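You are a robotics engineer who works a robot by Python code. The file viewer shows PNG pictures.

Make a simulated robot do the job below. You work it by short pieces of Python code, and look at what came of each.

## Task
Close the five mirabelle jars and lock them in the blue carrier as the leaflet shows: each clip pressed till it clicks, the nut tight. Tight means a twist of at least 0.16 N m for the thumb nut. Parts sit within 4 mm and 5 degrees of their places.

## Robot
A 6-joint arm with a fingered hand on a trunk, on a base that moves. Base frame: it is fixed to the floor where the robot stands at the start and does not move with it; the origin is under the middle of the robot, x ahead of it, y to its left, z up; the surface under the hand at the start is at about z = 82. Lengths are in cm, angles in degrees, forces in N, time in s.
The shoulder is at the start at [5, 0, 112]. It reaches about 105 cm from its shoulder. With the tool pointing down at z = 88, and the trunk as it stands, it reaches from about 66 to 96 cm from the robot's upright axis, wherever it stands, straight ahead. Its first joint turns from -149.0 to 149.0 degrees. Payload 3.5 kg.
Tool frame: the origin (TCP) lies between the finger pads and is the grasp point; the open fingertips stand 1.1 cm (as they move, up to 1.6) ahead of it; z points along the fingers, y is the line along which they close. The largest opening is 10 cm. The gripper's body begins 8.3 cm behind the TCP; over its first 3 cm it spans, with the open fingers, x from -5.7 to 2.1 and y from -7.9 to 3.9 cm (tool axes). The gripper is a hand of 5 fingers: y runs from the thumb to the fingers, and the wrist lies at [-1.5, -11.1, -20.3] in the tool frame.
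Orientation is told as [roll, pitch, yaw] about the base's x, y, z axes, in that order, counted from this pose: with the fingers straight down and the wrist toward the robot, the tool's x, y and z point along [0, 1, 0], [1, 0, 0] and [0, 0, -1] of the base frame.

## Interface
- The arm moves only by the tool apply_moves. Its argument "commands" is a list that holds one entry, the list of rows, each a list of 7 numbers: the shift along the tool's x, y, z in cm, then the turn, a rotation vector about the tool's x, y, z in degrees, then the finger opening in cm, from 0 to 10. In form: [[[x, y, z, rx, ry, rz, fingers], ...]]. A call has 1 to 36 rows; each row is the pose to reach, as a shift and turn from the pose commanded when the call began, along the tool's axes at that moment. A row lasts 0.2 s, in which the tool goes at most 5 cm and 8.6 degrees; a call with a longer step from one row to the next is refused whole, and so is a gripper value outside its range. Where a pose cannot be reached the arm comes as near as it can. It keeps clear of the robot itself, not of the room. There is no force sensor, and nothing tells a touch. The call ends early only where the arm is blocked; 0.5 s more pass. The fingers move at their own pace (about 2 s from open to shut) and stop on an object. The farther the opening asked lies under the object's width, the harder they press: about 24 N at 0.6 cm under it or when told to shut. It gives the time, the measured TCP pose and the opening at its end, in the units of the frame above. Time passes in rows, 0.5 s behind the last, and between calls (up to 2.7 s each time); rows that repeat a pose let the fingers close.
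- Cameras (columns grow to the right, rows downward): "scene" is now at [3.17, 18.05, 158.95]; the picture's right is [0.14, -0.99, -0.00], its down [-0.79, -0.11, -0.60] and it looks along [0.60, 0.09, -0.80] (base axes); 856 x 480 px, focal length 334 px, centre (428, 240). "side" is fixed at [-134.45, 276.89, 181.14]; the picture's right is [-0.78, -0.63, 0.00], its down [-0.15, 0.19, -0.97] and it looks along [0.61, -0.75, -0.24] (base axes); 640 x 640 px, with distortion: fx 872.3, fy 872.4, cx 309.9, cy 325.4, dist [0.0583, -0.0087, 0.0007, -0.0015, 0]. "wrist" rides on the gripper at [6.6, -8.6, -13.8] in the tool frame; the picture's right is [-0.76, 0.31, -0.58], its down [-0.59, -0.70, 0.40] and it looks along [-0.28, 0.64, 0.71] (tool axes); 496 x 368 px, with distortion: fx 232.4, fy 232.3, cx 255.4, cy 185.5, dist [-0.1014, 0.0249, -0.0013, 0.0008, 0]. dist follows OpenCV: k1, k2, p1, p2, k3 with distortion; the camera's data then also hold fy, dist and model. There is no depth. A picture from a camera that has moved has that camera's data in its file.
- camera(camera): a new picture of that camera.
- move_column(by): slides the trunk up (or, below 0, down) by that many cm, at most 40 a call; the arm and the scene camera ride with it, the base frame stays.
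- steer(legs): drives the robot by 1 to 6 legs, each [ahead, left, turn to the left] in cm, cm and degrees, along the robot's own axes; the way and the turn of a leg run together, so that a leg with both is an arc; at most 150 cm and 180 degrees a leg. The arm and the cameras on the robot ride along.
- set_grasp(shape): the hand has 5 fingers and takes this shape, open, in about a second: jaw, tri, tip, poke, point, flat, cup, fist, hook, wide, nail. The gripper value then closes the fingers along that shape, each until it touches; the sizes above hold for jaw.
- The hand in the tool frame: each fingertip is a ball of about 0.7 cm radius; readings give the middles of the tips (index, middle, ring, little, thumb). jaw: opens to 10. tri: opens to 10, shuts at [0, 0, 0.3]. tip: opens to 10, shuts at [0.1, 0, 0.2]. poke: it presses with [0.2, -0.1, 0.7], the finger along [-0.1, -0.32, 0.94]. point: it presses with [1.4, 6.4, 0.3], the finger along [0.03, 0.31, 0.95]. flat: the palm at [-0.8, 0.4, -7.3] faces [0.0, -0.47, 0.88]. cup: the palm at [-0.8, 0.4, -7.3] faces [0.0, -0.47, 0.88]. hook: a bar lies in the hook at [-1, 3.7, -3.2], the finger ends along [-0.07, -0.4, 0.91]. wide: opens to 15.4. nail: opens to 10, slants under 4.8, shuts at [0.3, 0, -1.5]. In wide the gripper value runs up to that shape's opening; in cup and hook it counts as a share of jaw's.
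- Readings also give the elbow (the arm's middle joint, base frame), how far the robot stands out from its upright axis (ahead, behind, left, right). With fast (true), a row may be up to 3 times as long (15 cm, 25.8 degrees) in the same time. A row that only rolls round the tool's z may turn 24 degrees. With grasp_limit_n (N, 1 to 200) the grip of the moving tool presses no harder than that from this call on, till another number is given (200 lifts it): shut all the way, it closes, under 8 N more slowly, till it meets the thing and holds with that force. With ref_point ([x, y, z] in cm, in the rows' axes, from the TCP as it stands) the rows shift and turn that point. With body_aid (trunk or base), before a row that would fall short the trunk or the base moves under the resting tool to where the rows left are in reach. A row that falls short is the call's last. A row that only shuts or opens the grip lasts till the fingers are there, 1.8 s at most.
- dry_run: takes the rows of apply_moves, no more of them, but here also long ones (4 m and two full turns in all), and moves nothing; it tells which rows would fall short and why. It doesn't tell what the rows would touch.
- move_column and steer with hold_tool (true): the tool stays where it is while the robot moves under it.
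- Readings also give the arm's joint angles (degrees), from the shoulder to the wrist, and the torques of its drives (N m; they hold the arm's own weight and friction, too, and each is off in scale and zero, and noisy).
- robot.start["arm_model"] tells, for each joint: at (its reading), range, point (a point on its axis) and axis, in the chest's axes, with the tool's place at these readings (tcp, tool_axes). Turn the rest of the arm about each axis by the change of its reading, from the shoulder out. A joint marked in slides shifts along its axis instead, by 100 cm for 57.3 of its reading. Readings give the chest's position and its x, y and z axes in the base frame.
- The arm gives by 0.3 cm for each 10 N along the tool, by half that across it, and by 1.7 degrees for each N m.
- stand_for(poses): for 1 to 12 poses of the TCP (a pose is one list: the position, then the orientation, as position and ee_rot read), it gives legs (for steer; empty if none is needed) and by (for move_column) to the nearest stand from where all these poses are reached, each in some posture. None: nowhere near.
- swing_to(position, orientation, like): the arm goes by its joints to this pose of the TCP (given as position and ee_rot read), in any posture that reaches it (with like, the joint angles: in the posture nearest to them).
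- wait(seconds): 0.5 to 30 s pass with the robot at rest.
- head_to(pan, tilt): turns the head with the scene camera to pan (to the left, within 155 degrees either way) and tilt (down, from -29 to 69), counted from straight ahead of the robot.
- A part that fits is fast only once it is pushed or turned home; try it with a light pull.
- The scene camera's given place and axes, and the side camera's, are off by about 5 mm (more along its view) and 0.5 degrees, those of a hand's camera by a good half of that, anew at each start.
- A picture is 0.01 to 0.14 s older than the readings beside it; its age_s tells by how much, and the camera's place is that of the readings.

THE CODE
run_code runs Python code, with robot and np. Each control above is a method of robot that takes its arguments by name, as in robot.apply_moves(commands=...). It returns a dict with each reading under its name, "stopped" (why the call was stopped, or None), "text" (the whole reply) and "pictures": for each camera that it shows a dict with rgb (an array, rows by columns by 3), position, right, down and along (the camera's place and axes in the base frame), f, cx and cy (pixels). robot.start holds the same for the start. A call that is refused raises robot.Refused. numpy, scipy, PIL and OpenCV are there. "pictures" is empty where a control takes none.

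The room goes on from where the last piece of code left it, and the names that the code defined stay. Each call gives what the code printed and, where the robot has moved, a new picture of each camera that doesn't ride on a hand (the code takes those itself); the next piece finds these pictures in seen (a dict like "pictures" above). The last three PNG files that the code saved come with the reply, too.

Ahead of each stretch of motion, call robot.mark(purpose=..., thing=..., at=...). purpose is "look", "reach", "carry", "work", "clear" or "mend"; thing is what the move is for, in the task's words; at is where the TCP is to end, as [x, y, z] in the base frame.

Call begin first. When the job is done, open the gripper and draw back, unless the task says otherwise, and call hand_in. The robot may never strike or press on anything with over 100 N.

Request:
begin()

```text
The code runs in /workdir/runs/start0.
t: 0.0
position: [65.84, -39.32, 108.44]
ee_rot: [-0.1, -0.1, 0.0]
opening: 9.99
shape: jaw
fingertips: [[0.54, 5.48, 0.02], [-1.07, 5.75, 0.4], [-2.77, 5.71, -0.03], [-4.28, 5.34, -2.12], [-0.05, -5.83, 0.24]]
joint angles: [39.4, 104.7, 0.0, 10.5, 23.2, -75.7, -39.3]
joint torques: [-0.21, 15.73, -0.87, 7.45, 0.97, 0.4, 0.26]
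elbow: [47.2, -34.64, 126.47]
trunk travel left (down, up): [-61.5, 9.5]
robot x, y, heading: [-0.17, 0.29, 0.3]
stands out: [72.8, 31.0, 31.0, 46.0]
chest position: [-0.01, -0.02, 112.0]
chest axes: [[1.0, 0.0, -0.0006], [0.0, 1.0, 0.0003], [0.0006, -0.0003, 1.0]]
head pan, tilt: [8.2, 52.9]
at 0 s; pictures: scene, side
```

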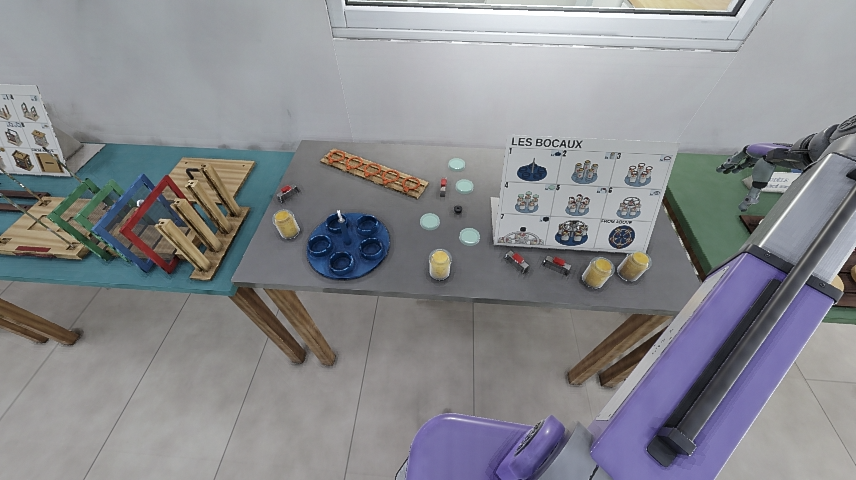

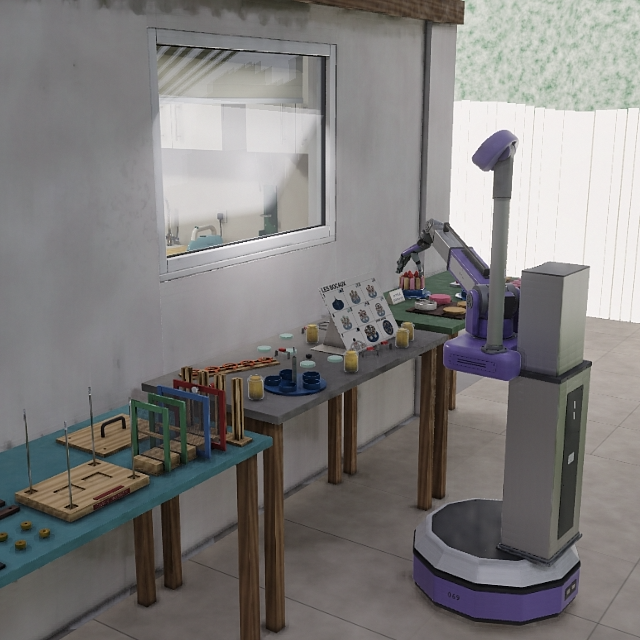

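```python
from PIL import Image
import cv2, json
print(robot.start.keys())
print(robot.start['arm_model'])
print(robot.start['text'])
P=robot.start['pictures']
for k,v in P.items(): print(k,{a:b for a,b in v.items() if a!='rgb'})
def crop(img,box,s,name):
    im=Image.fromarray(img).crop(box); im=im.resize((int(im.width*s),int(im.height*s)),Image.LANCZOS); im.save(name); return im
crop(P['scene']['rgb'],(485,125,685,265),6,'a.png')
crop(P['scene']['rgb'],(260,135,500,295),5,'b.png')
crop(P['side']['rgb'],(170,260,450,420),4.5,'c.png')
```

```text
dict_keys(['stopped', 'text', 't', 'position', 'ee_rot', 'opening', 'shape', 'fingertips', 'joint angles', 'joint torques', 'elbow', 'trunk travel left (down, up)', 'robot x, y, heading', 'stands out', 'chest position', 'chest axes', 'head pan, tilt', 'pictures', 'arm_model'])
{'at': [39.41, 104.65, 0.0, 10.48, 23.22, -75.65, -39.34], 'range': [[-147.0, 147.0], [38.0, 138.0], [0.0, 0.0], [0.0, 19.0], [-164.0, 164.0], [-115.0, 115.0], [-172.0, 172.0]], 'point': [[4.94, 0.03, -12.97], [4.93, 0.03, 0.03], [31.83, -22.08, 9.17], [46.99, -34.54, 14.31], [46.99, -34.54, 14.31], [54.47, -40.68, 16.85], [58.38, -40.68, 11.66]], 'axis': [[0.0006, -0.0003, -1.0], [-0.6349, -0.7726, -0.0002], [0.0, 0.0, 0.0], [0.7473, -0.6142, 0.2536], [0.7473, -0.6142, 0.2536], [-0.5061, -0.7735, -0.3816], [0.6023, -0.0003, -0.7983]], 'slides': [False, False, False, True, False, False, False], 'tcp': [65.6, -39.19, -3.44], 'tool_axes': [[0.0001, 1.0, -0.0003], [1.0, -0.0001, 0.0006], [0.0006, -0.0003, -1.0]]}
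t: 0.0
position: [65.84, -39.32, 108.44]
ee_rot: [-0.1, -0.1, 0.0]
opening: 9.99
shape: jaw
fingertips: [[0.54, 5.48, 0.02], [-1.07, 5.75, 0.4], [-2.77, 5.71, -0.03], [-4.28, 5.34, -2.12], [-0.05, -5.83, 0.24]]
joint angles: [39.4, 104.7, 0.0, 10.5, 23.2, -75.7, -39.3]
joint torques: [-0.21, 15.73, -0.87, 7.45, 0.97, 0.4, 0.26]
elbow: [47.2, -34.64, 126.47]
trunk travel left (down, up): [-61.5, 9.5]
robot x, y, heading: [-0.17, 0.29, 0.3]
stands out: [72.8, 31.0, 31.0, 46.0]
chest position: [-0.01, -0.02, 112.0]
chest axes: [[1.0, 0.0, -0.0006], [0.0, 1.0, 0.0003], [0.0006, -0.0003, 1.0]]
head pan, tilt: [8.2, 52.9]
scene {'position': array([  3.17,  18.05, 158.95]), 'right': array([ 1.433e-01, -9.897e-01, -4.000e-04]), 'down': array([-0.7895, -0.1141, -0.603 ]), 'along': array([ 0.5967,  0.0867, -0.7977]), 'f': 333.7, 'cx': 428.0, 'cy': 240.0, 'age_s': 0.049}
wrist {'position': array([ 57.13, -32.52, 122.25]), 'right': array([ 0.3067, -0.7577,  0.5761]), 'down': array([-0.7028, -0.5884, -0.3997]), 'along': array([ 0.6418, -0.2822, -0.713 ]), 'f': 232.4, 'cx': 255.4, 'cy': 185.5, 'fy': 232.3, 'dist': array([-0.1014,  0.0249, -0.0013,  0.0008,  0.    ]), 'model': 'radial', 'age_s': 0.054}
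side {'position': array([-134.45,  276.89,  181.14]), 'right': array([-0.7771, -0.6294,  0.    ]), 'down': array([-0.1536,  0.1897, -0.9698]), 'along': array([ 0.6104, -0.7536, -0.2441]), 'f': 872.3, 'cx': 309.9, 'cy': 325.4, 'fy': 872.4, 'dist': array([ 0.0583, -0.0087,  0.0007, -0.0015,  0.    ]), 'model': 'radial', 'age_s': 0.042}
at 0 s; pictures: a.png, b.png, c.png
```

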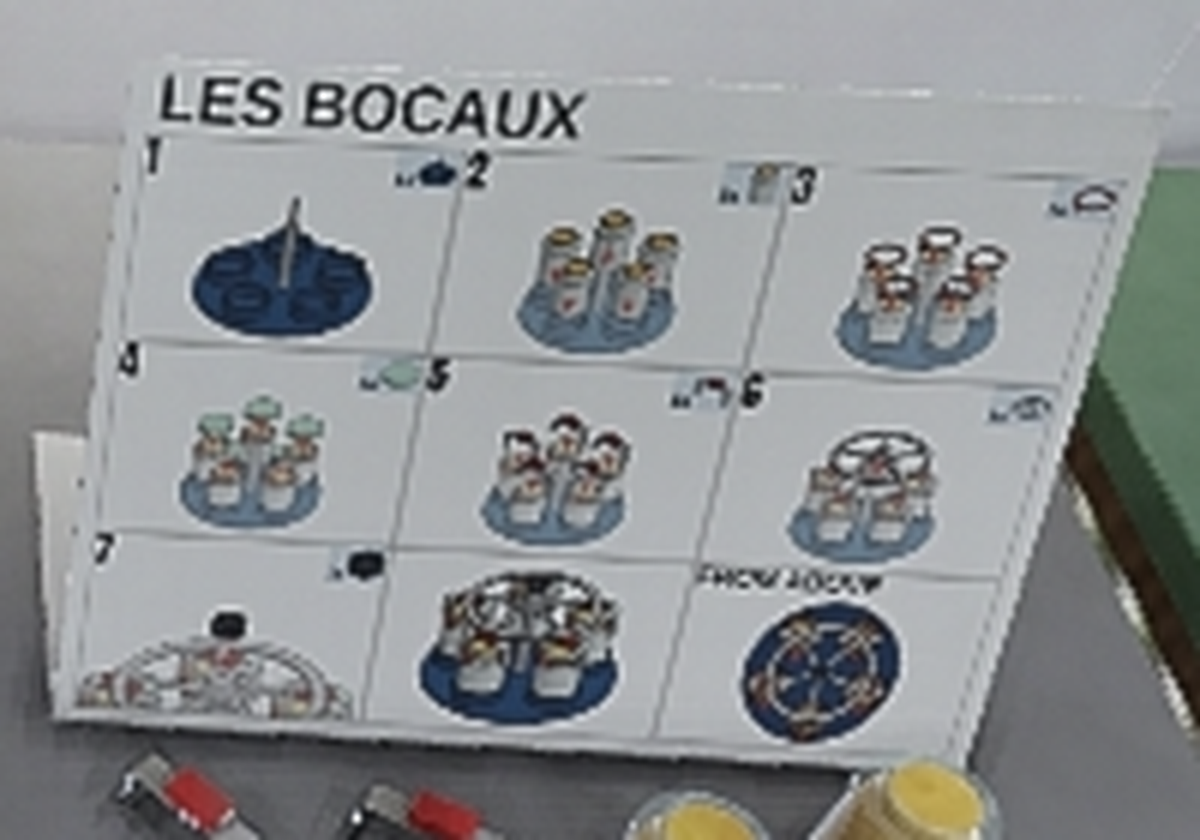

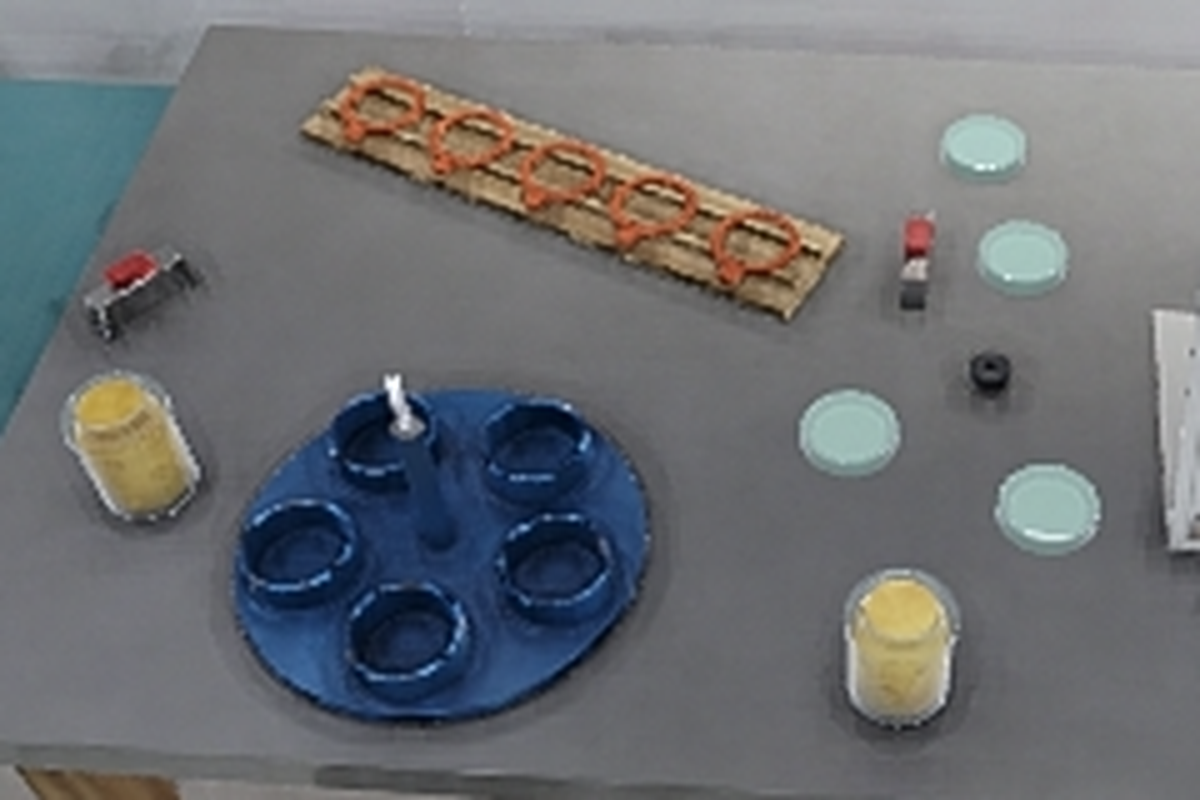

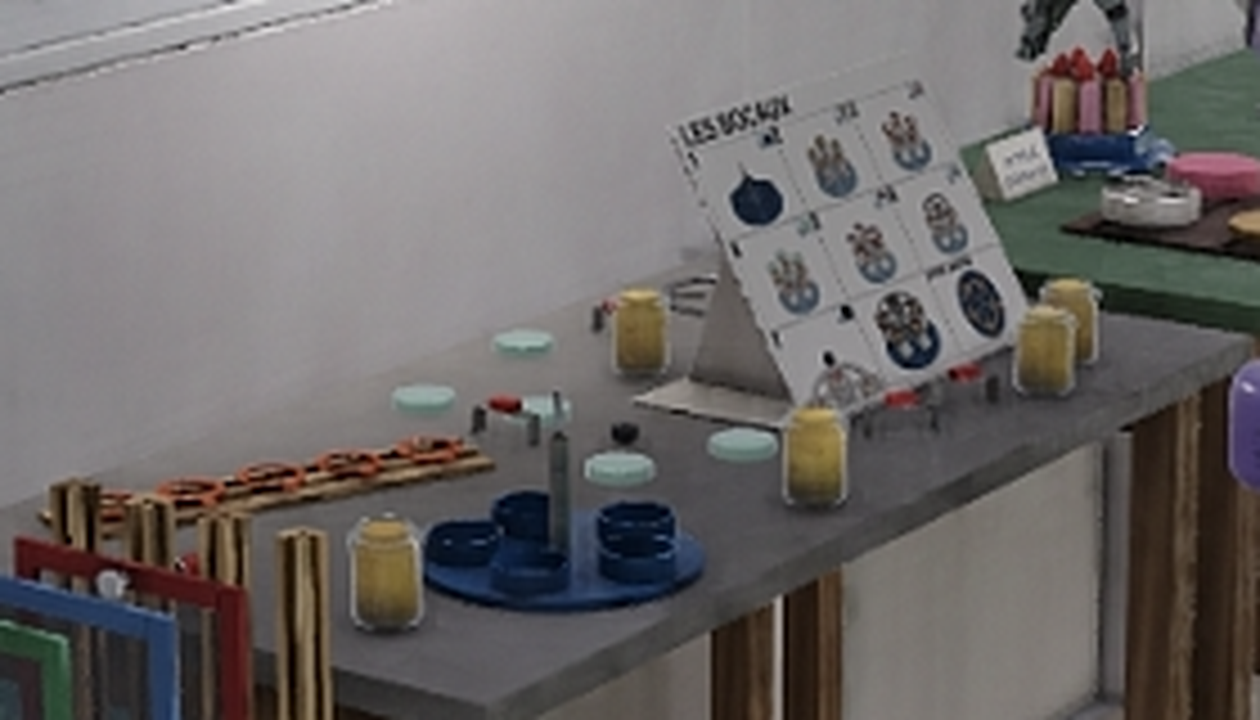

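```python
crop(P['wrist']['rgb'],(0,0,496,368),2.5,'a.png')
def ray(c,u,v):
    fx=c['f']; fy=c.get('fy',fx)
    if 'dist' in c:
        K=np.array([[fx,0,c['cx']],[0,fy,c['cy']],[0,0,1.]])
        x,y=cv2.undistortPointsIter(np.array([[[u,v]]],float),K,np.array(c['dist'],float),None,None,(3,100,1e-9))[0,0]
    else: x,y=(u-c['cx'])/fx,(v-c['cy'])/fy
    d=np.array(c['right'])*x+np.array(c['down'])*y+np.array(c['along'])
    return d/np.linalg.norm(d)
def onz(c,u,v,z):
    d=ray(c,u,v); p=np.array(c['position']); return p+d*(z-p[2])/d[2]
def proj(c,X):
    X=np.atleast_2d(np.array(X,float))-np.array(c['position'])
    x=X@np.array(c['right']); y=X@np.array(c['down']); z=X@np.array(c['along'])
    x=x/z;y=y/z
    if 'dist' in c:
        k1,k2,p1,p2,k3=c['dist']; r2=x*x+y*y; g=1+k1*r2+k2*r2**2+k3*r2**3
        x,y=x*g+2*p1*x*y+p2*(r2+2*x*x), y*g+p1*(r2+2*y*y)+2*p2*x*y
    return np.stack([c['cx']+c['f']*x,c['cy']+c.get('fy',c['f'])*y],1)
def tri(obs):
    A=np.zeros((3,3));b=np.zeros(3)
    for c,u,v in obs:
        d=ray(c,u,v);M=np.eye(3)-np.outer(d,d);A+=M;b+=M@np.array(c['position'])
    X=np.linalg.solve(A,b)
    return X,[np.round(proj(c,X)[0]-[u,v],1) for c,u,v in obs]
S=P['scene'];D=P['side']
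def sb(x,y): return (260+x/5-.5,135+y/5-.5)
def sd(x,y): return (170+x/4.5-.5,260+y/4.5-.5)
for n,a,b in [('rod top',(392,377),(557,393)),('post top',(407,427),(559,435)),('nut',(989,367),(625,428)),('lid',(849,428),(620,463)),('lid',(1048,505),(742,440)),('lid',(983,145),(423,395)),('jar',(901,603),(815,412)),('jar',(110,400),(386,522))]:
    print(n,tri([(S,*sb(*a)),(D,*sd(*b))]))
for n,p in dict(tl=(302,140),bl=(233,281),br=(700,309),leafbl=(495,244),leafbr=(646,253),jar=(596,280),jar2=(630,273),clip=(516,265),clip2=(557,268)).items(): print(n,onz(S,*p,82))
```

```text
rod top (array([56.67967804, 48.92400384, 97.541081  ]), [array([-1.2, -4.8]), array([2.4, 2.5])])
post top (array([56.45128314, 48.84171234, 94.09124534]), [array([-1.2, -4.9]), array([2.6, 2.6])])
nut (array([73.41190213, 19.58575484, 85.04314615]), [array([-1. , -4.5]), array([2.6, 2.4])])
lid (array([67.64454908, 27.33924769, 84.73732673]), [array([-1. , -4.5]), array([2.7, 2.4])])
lid (array([63.54406636, 15.37306113, 84.8592653 ]), [array([-1.3, -4.9]), array([2.9, 2.2])])
lid (array([95.00943558, 21.90873647, 84.38503767]), [array([-0.8, -5. ]), array([2.7, 3.2])])
jar (array([50.84705486, 22.35209164, 91.39361642]), [array([-1.2, -4.6]), array([2.6, 1.8])])
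jar (array([58.44538944, 66.99744055, 90.94906921]), [array([-1.2, -4.5]), array([2.5, 2.7])])
tl [100.3707211   79.74843607  82.        ]
bl [39.89533943 75.52889438 82.        ]
br [ 49.05907783 -43.9630601   82.        ]
leafbl [62.05363725  7.21222476 82.        ]
leafbr [ 64.9545007  -34.81087995  82.        ]
jar [ 53.94708765 -19.55367772  82.        ]
jar2 [ 57.48977686 -28.94000181  82.        ]
clip [55.68908734  1.3596116  82.        ]
clip2 [56.30357924 -9.65422799 82.        ]
at 0 s; pictures: a.png
```

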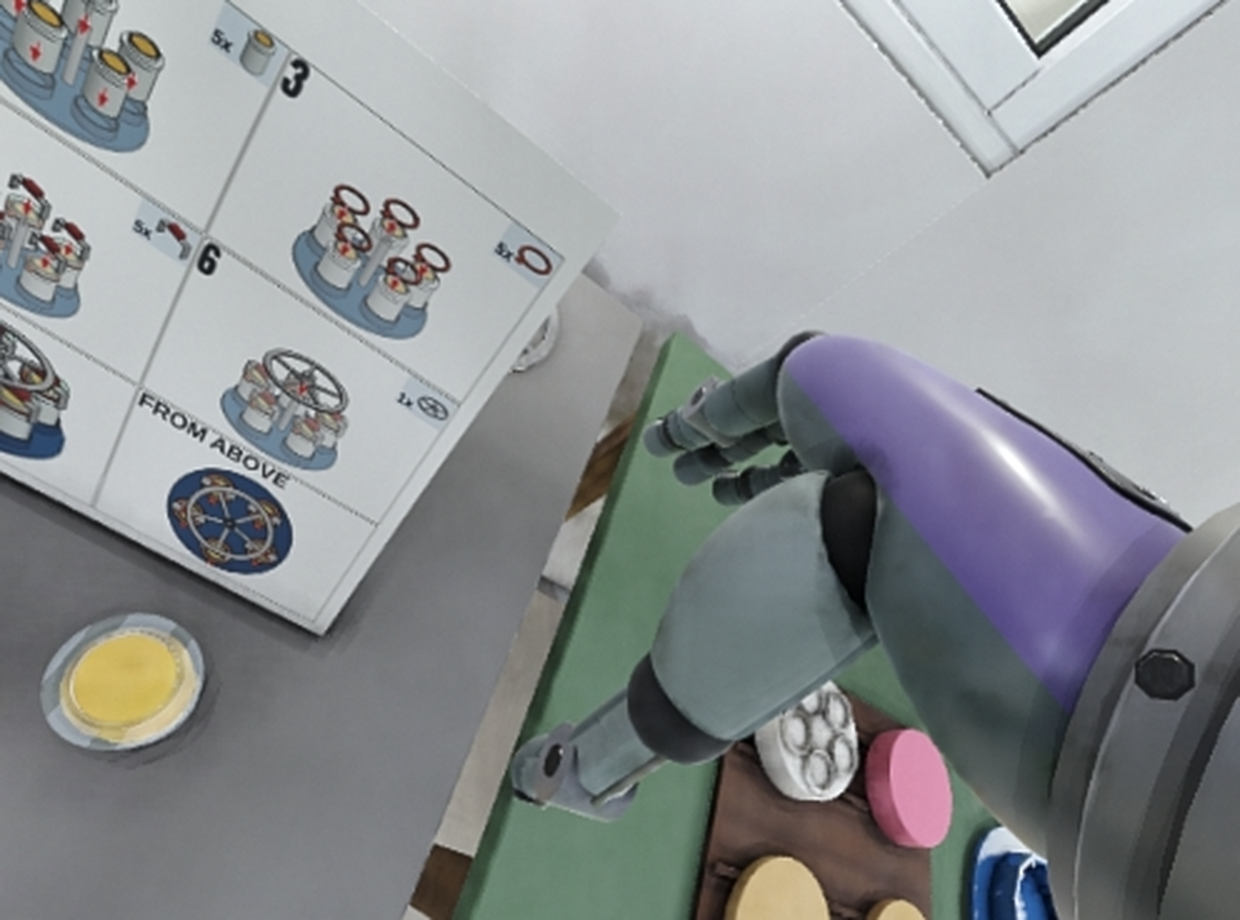

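```python
def grab(cam,n=1):
    acc=None
    for i in range(n):
        r=robot.camera(camera=cam); c=r['pictures'][cam]
        acc=c['rgb'].astype(float) if acc is None else acc+c['rgb']
    c=dict(c); c['rgb']=(acc/n).round().astype(np.uint8); c['r']=r
    return c
W0=grab('wrist',4); print(W0['r']['text'])
crop(W0['rgb'],(50,160,150,245),12,'a.png')
crop(W0['rgb'],(80,55,200,195),8,'b.png')
crop(W0['rgb'],(0,0,120,190),7,'c.png')
```

```text
taken
at 0 s; pictures: a.png, b.png, c.png
```

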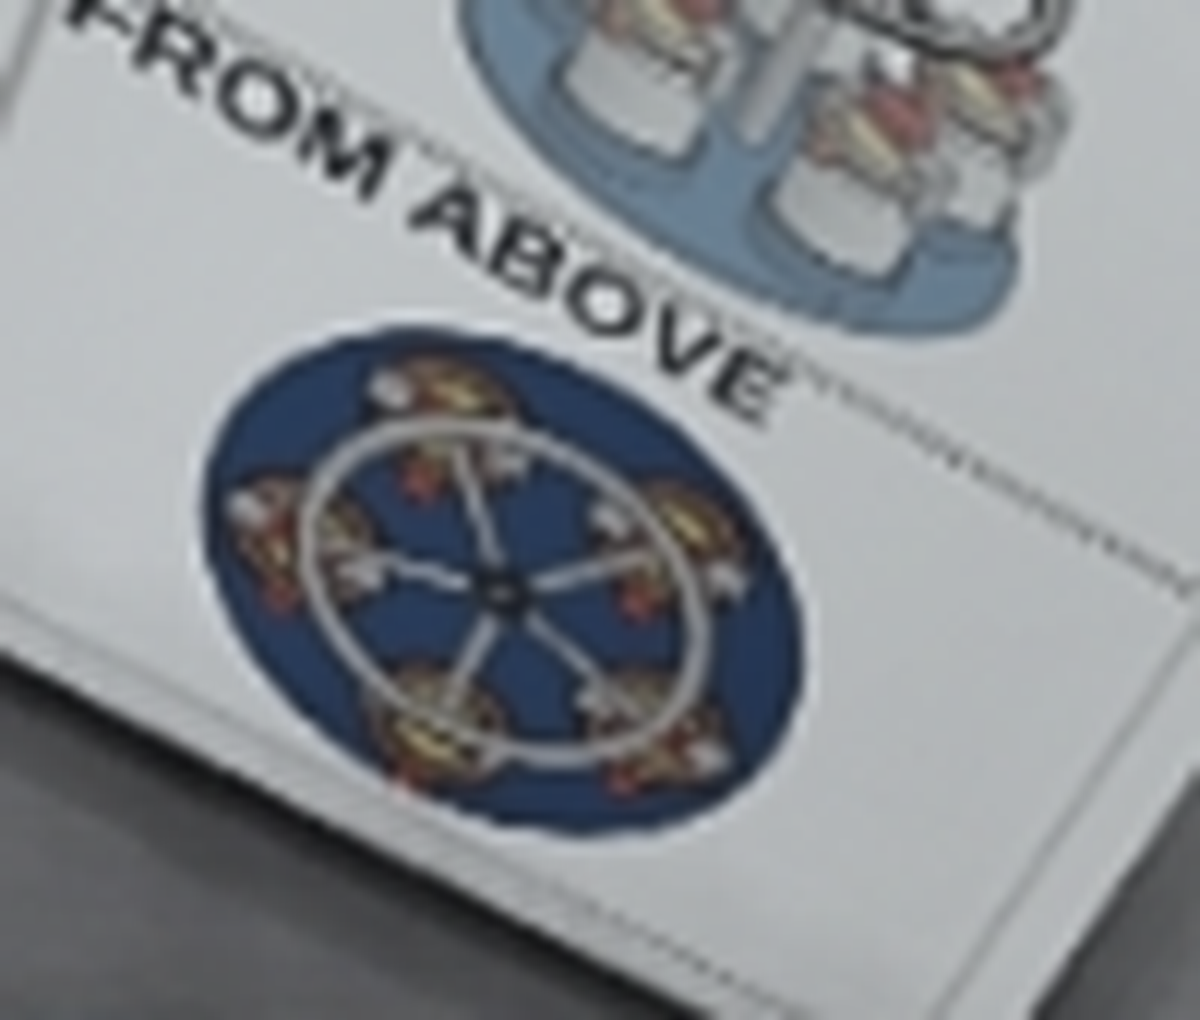

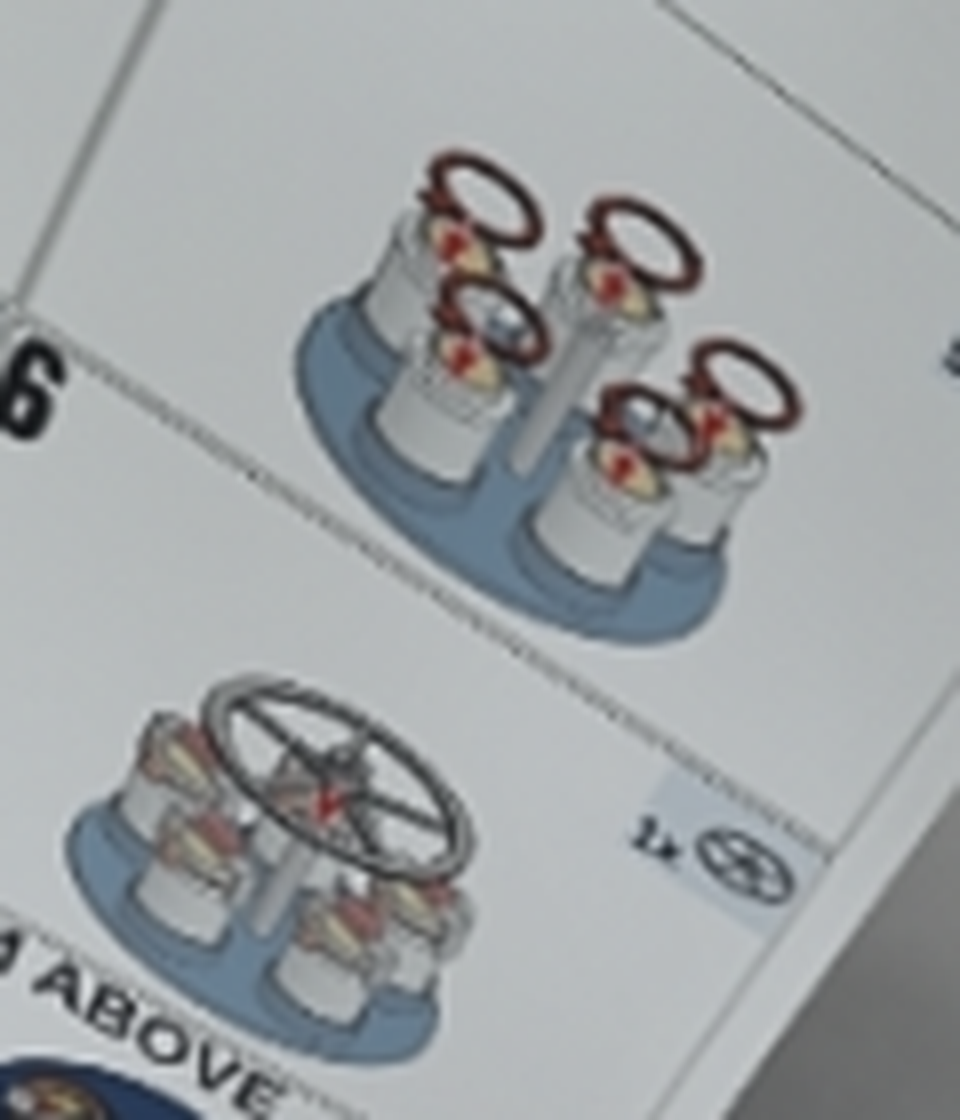

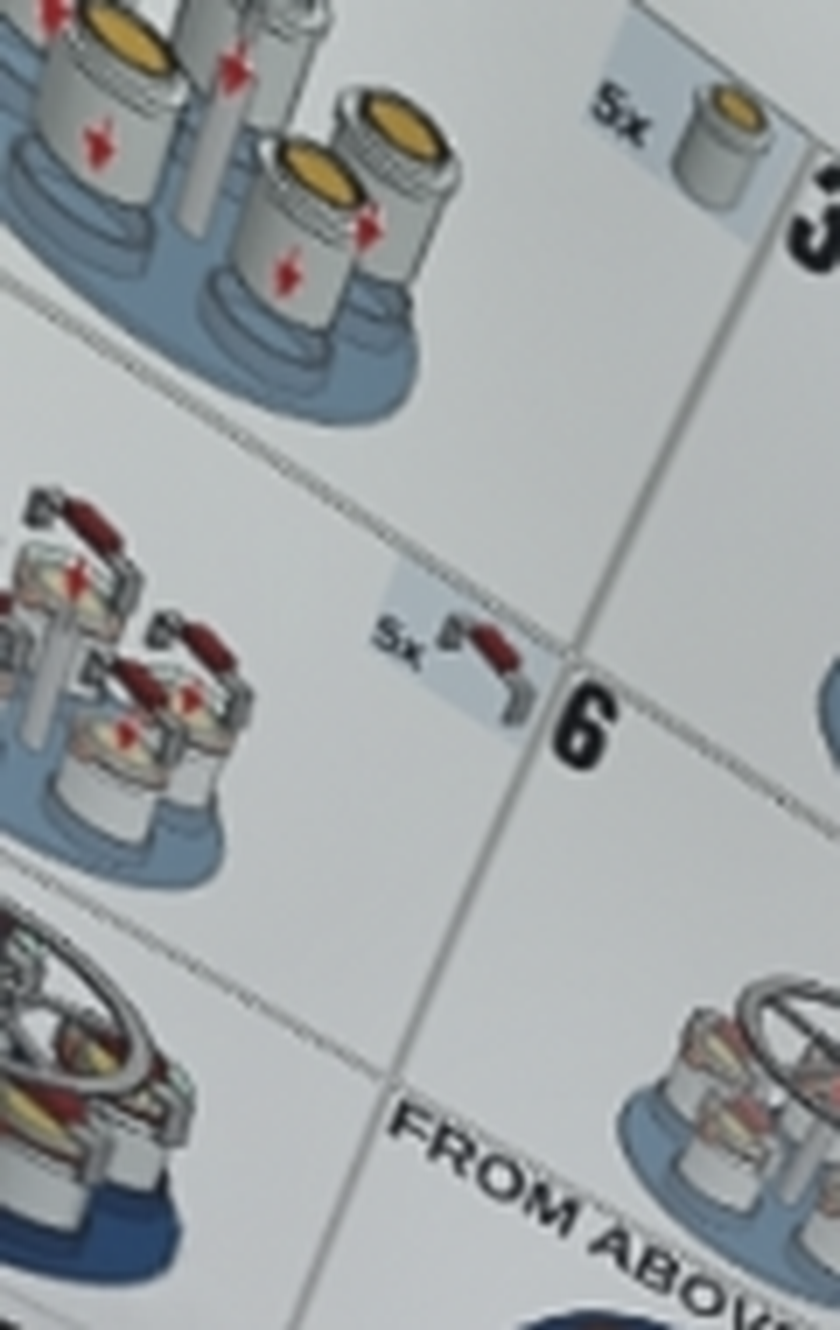

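```python
S0=grab('scene',8); D0=grab('side',8); W0=grab('wrist',8)
from PIL import ImageDraw
def gcrop(c,box,s,name,pts=None,step=10,gamma=1.0,lines=None):
    img=c['rgb'] if isinstance(c,dict) else c
    if gamma!=1: img=(255*(img/255.)**gamma).astype(np.uint8)
    box=tuple(int(b) for b in box)
    im=Image.fromarray(img).crop(box); im=im.resize((int(im.width*s),int(im.height*s)),Image.BICUBIC)
    d=ImageDraw.Draw(im)
    f=lambda u,v:((u+.5-box[0])*s,(v+.5-box[1])*s)
    if step:
      for u in range((box[0]//step+1)*step,box[2],step):
        x,_=f(u,0); d.line([(x,0),(x,8)],fill=(255,255,0)); d.text((x+2,8),str(u),fill=(255,255,0))
      for v in range((box[1]//step+1)*step,box[3],step):
        _,y=f(0,v); d.line([(0,y),(8,y)],fill=(255,255,0)); d.text((10,y-5),str(v),fill=(255,255,0))
    if pts is not None:
        for u,v in np.array(pts).reshape(-1,2):
            x,y=f(u,v); d.line([(x-5,y),(x+5,y)],fill=(255,0,255)); d.line([(x,y-5),(x,y+5)],fill=(255,0,255))
    if lines is not None:
        cols=[(255,0,255),(0,255,0),(0,255,255),(255,128,0),(255,0,0),(255,255,0)]
        for i,L in enumerate(lines):
            for u,v in L:
                x,y=f(u,v); d.ellipse([x-1,y-1,x+1,y+1],fill=cols[i%6])
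    if name: im.save(name)
    return im
gcrop(D0,(270,270,430,380),8,'a.png')
gcrop(S0,(480,120,800,320),4,'b.png',step=20)
gcrop(D0,(170,330,340,430),8,'c.png')
```

```text
at 0 s; pictures: a.png, b.png, c.png
```

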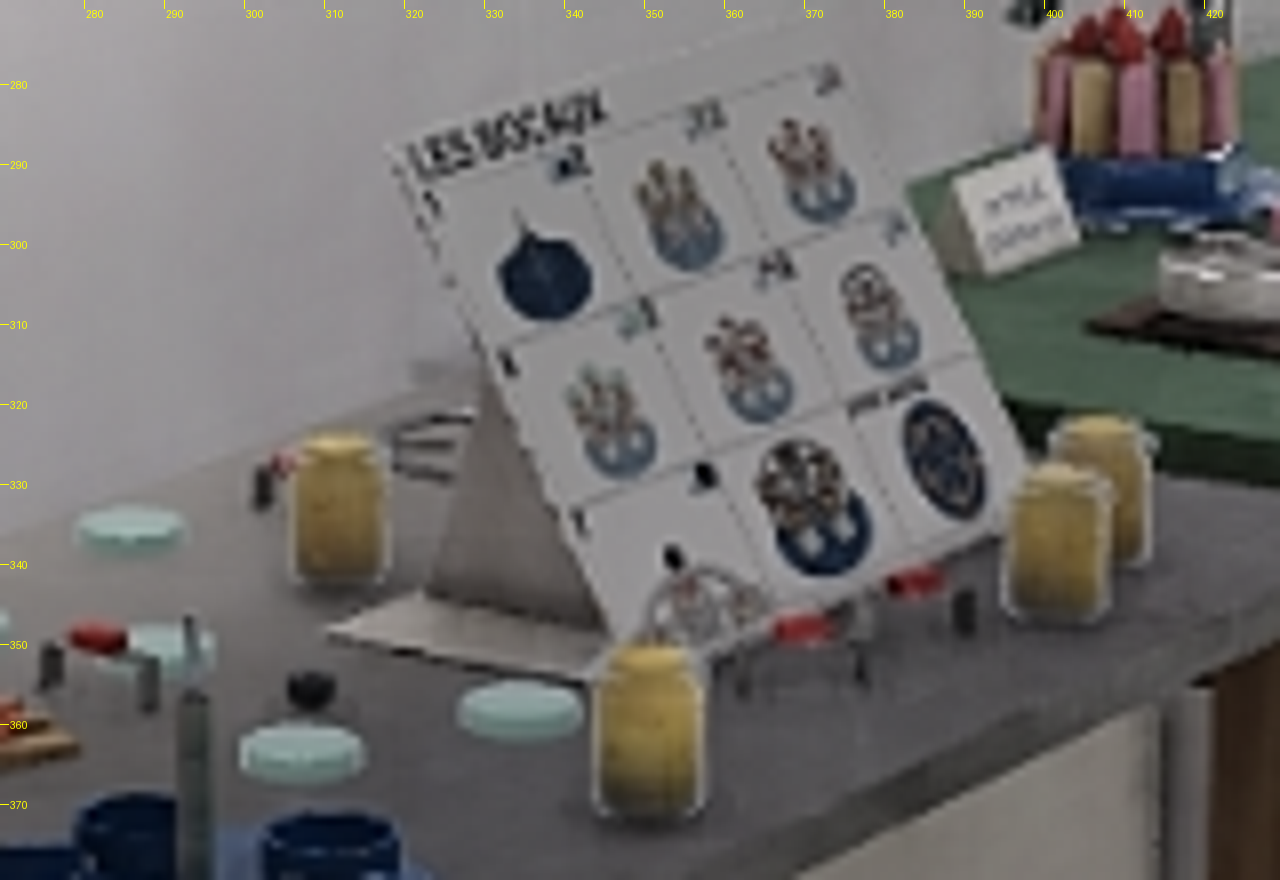

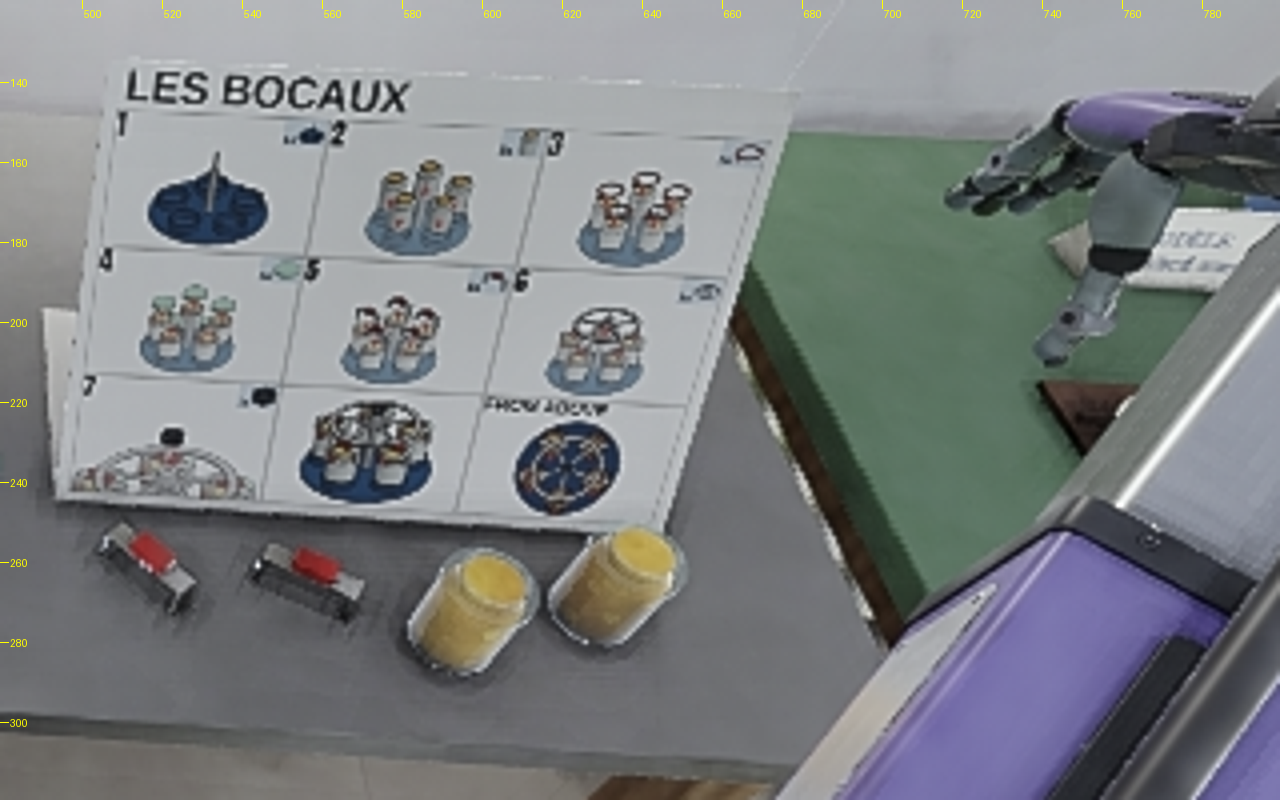

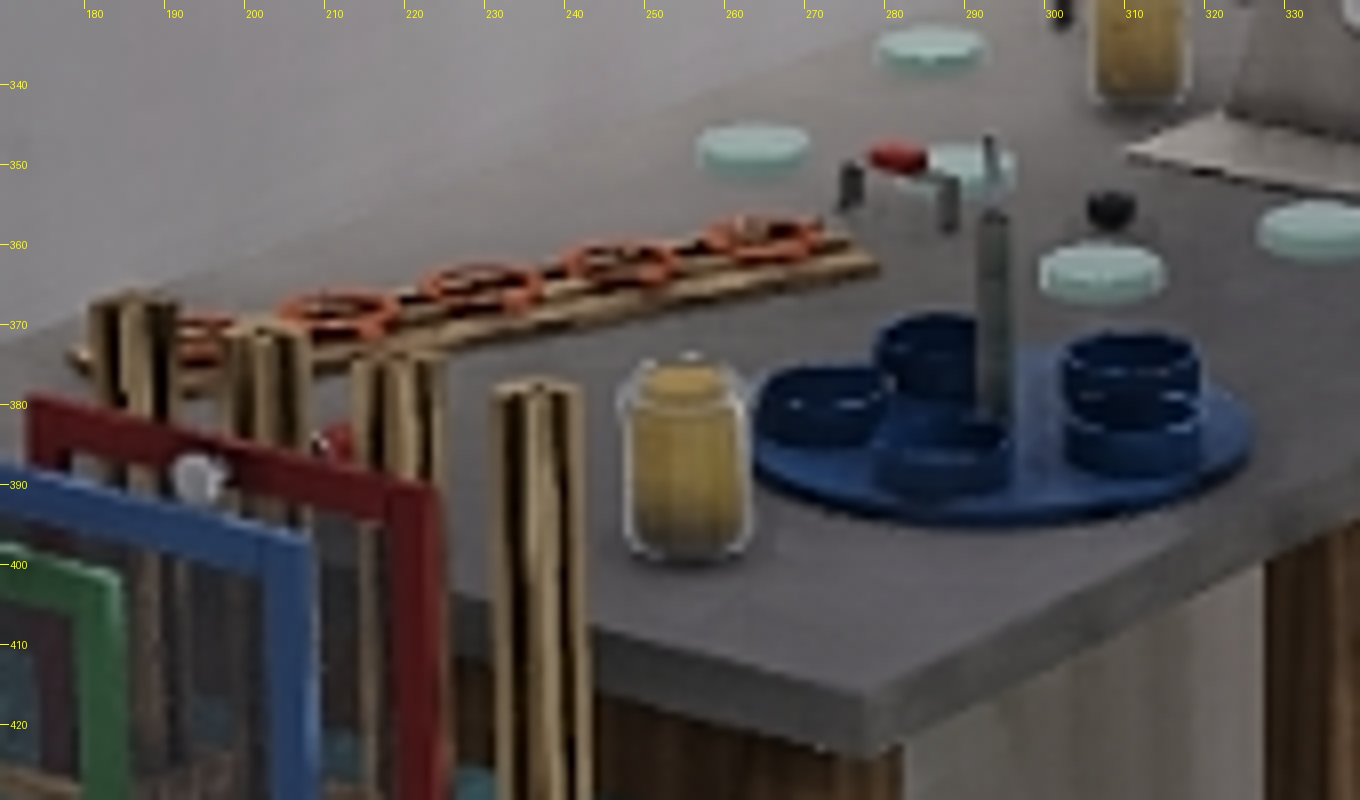

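```python
gcrop(W0,(0,0,280,320),4,'a.png',step=20)
gcrop(S0,(260,135,500,295),6,'b.png',step=20)
gcrop(D0,(380,200,480,300),10,'c.png')
```

```text
at 0 s; pictures: a.png, b.png, c.png
```

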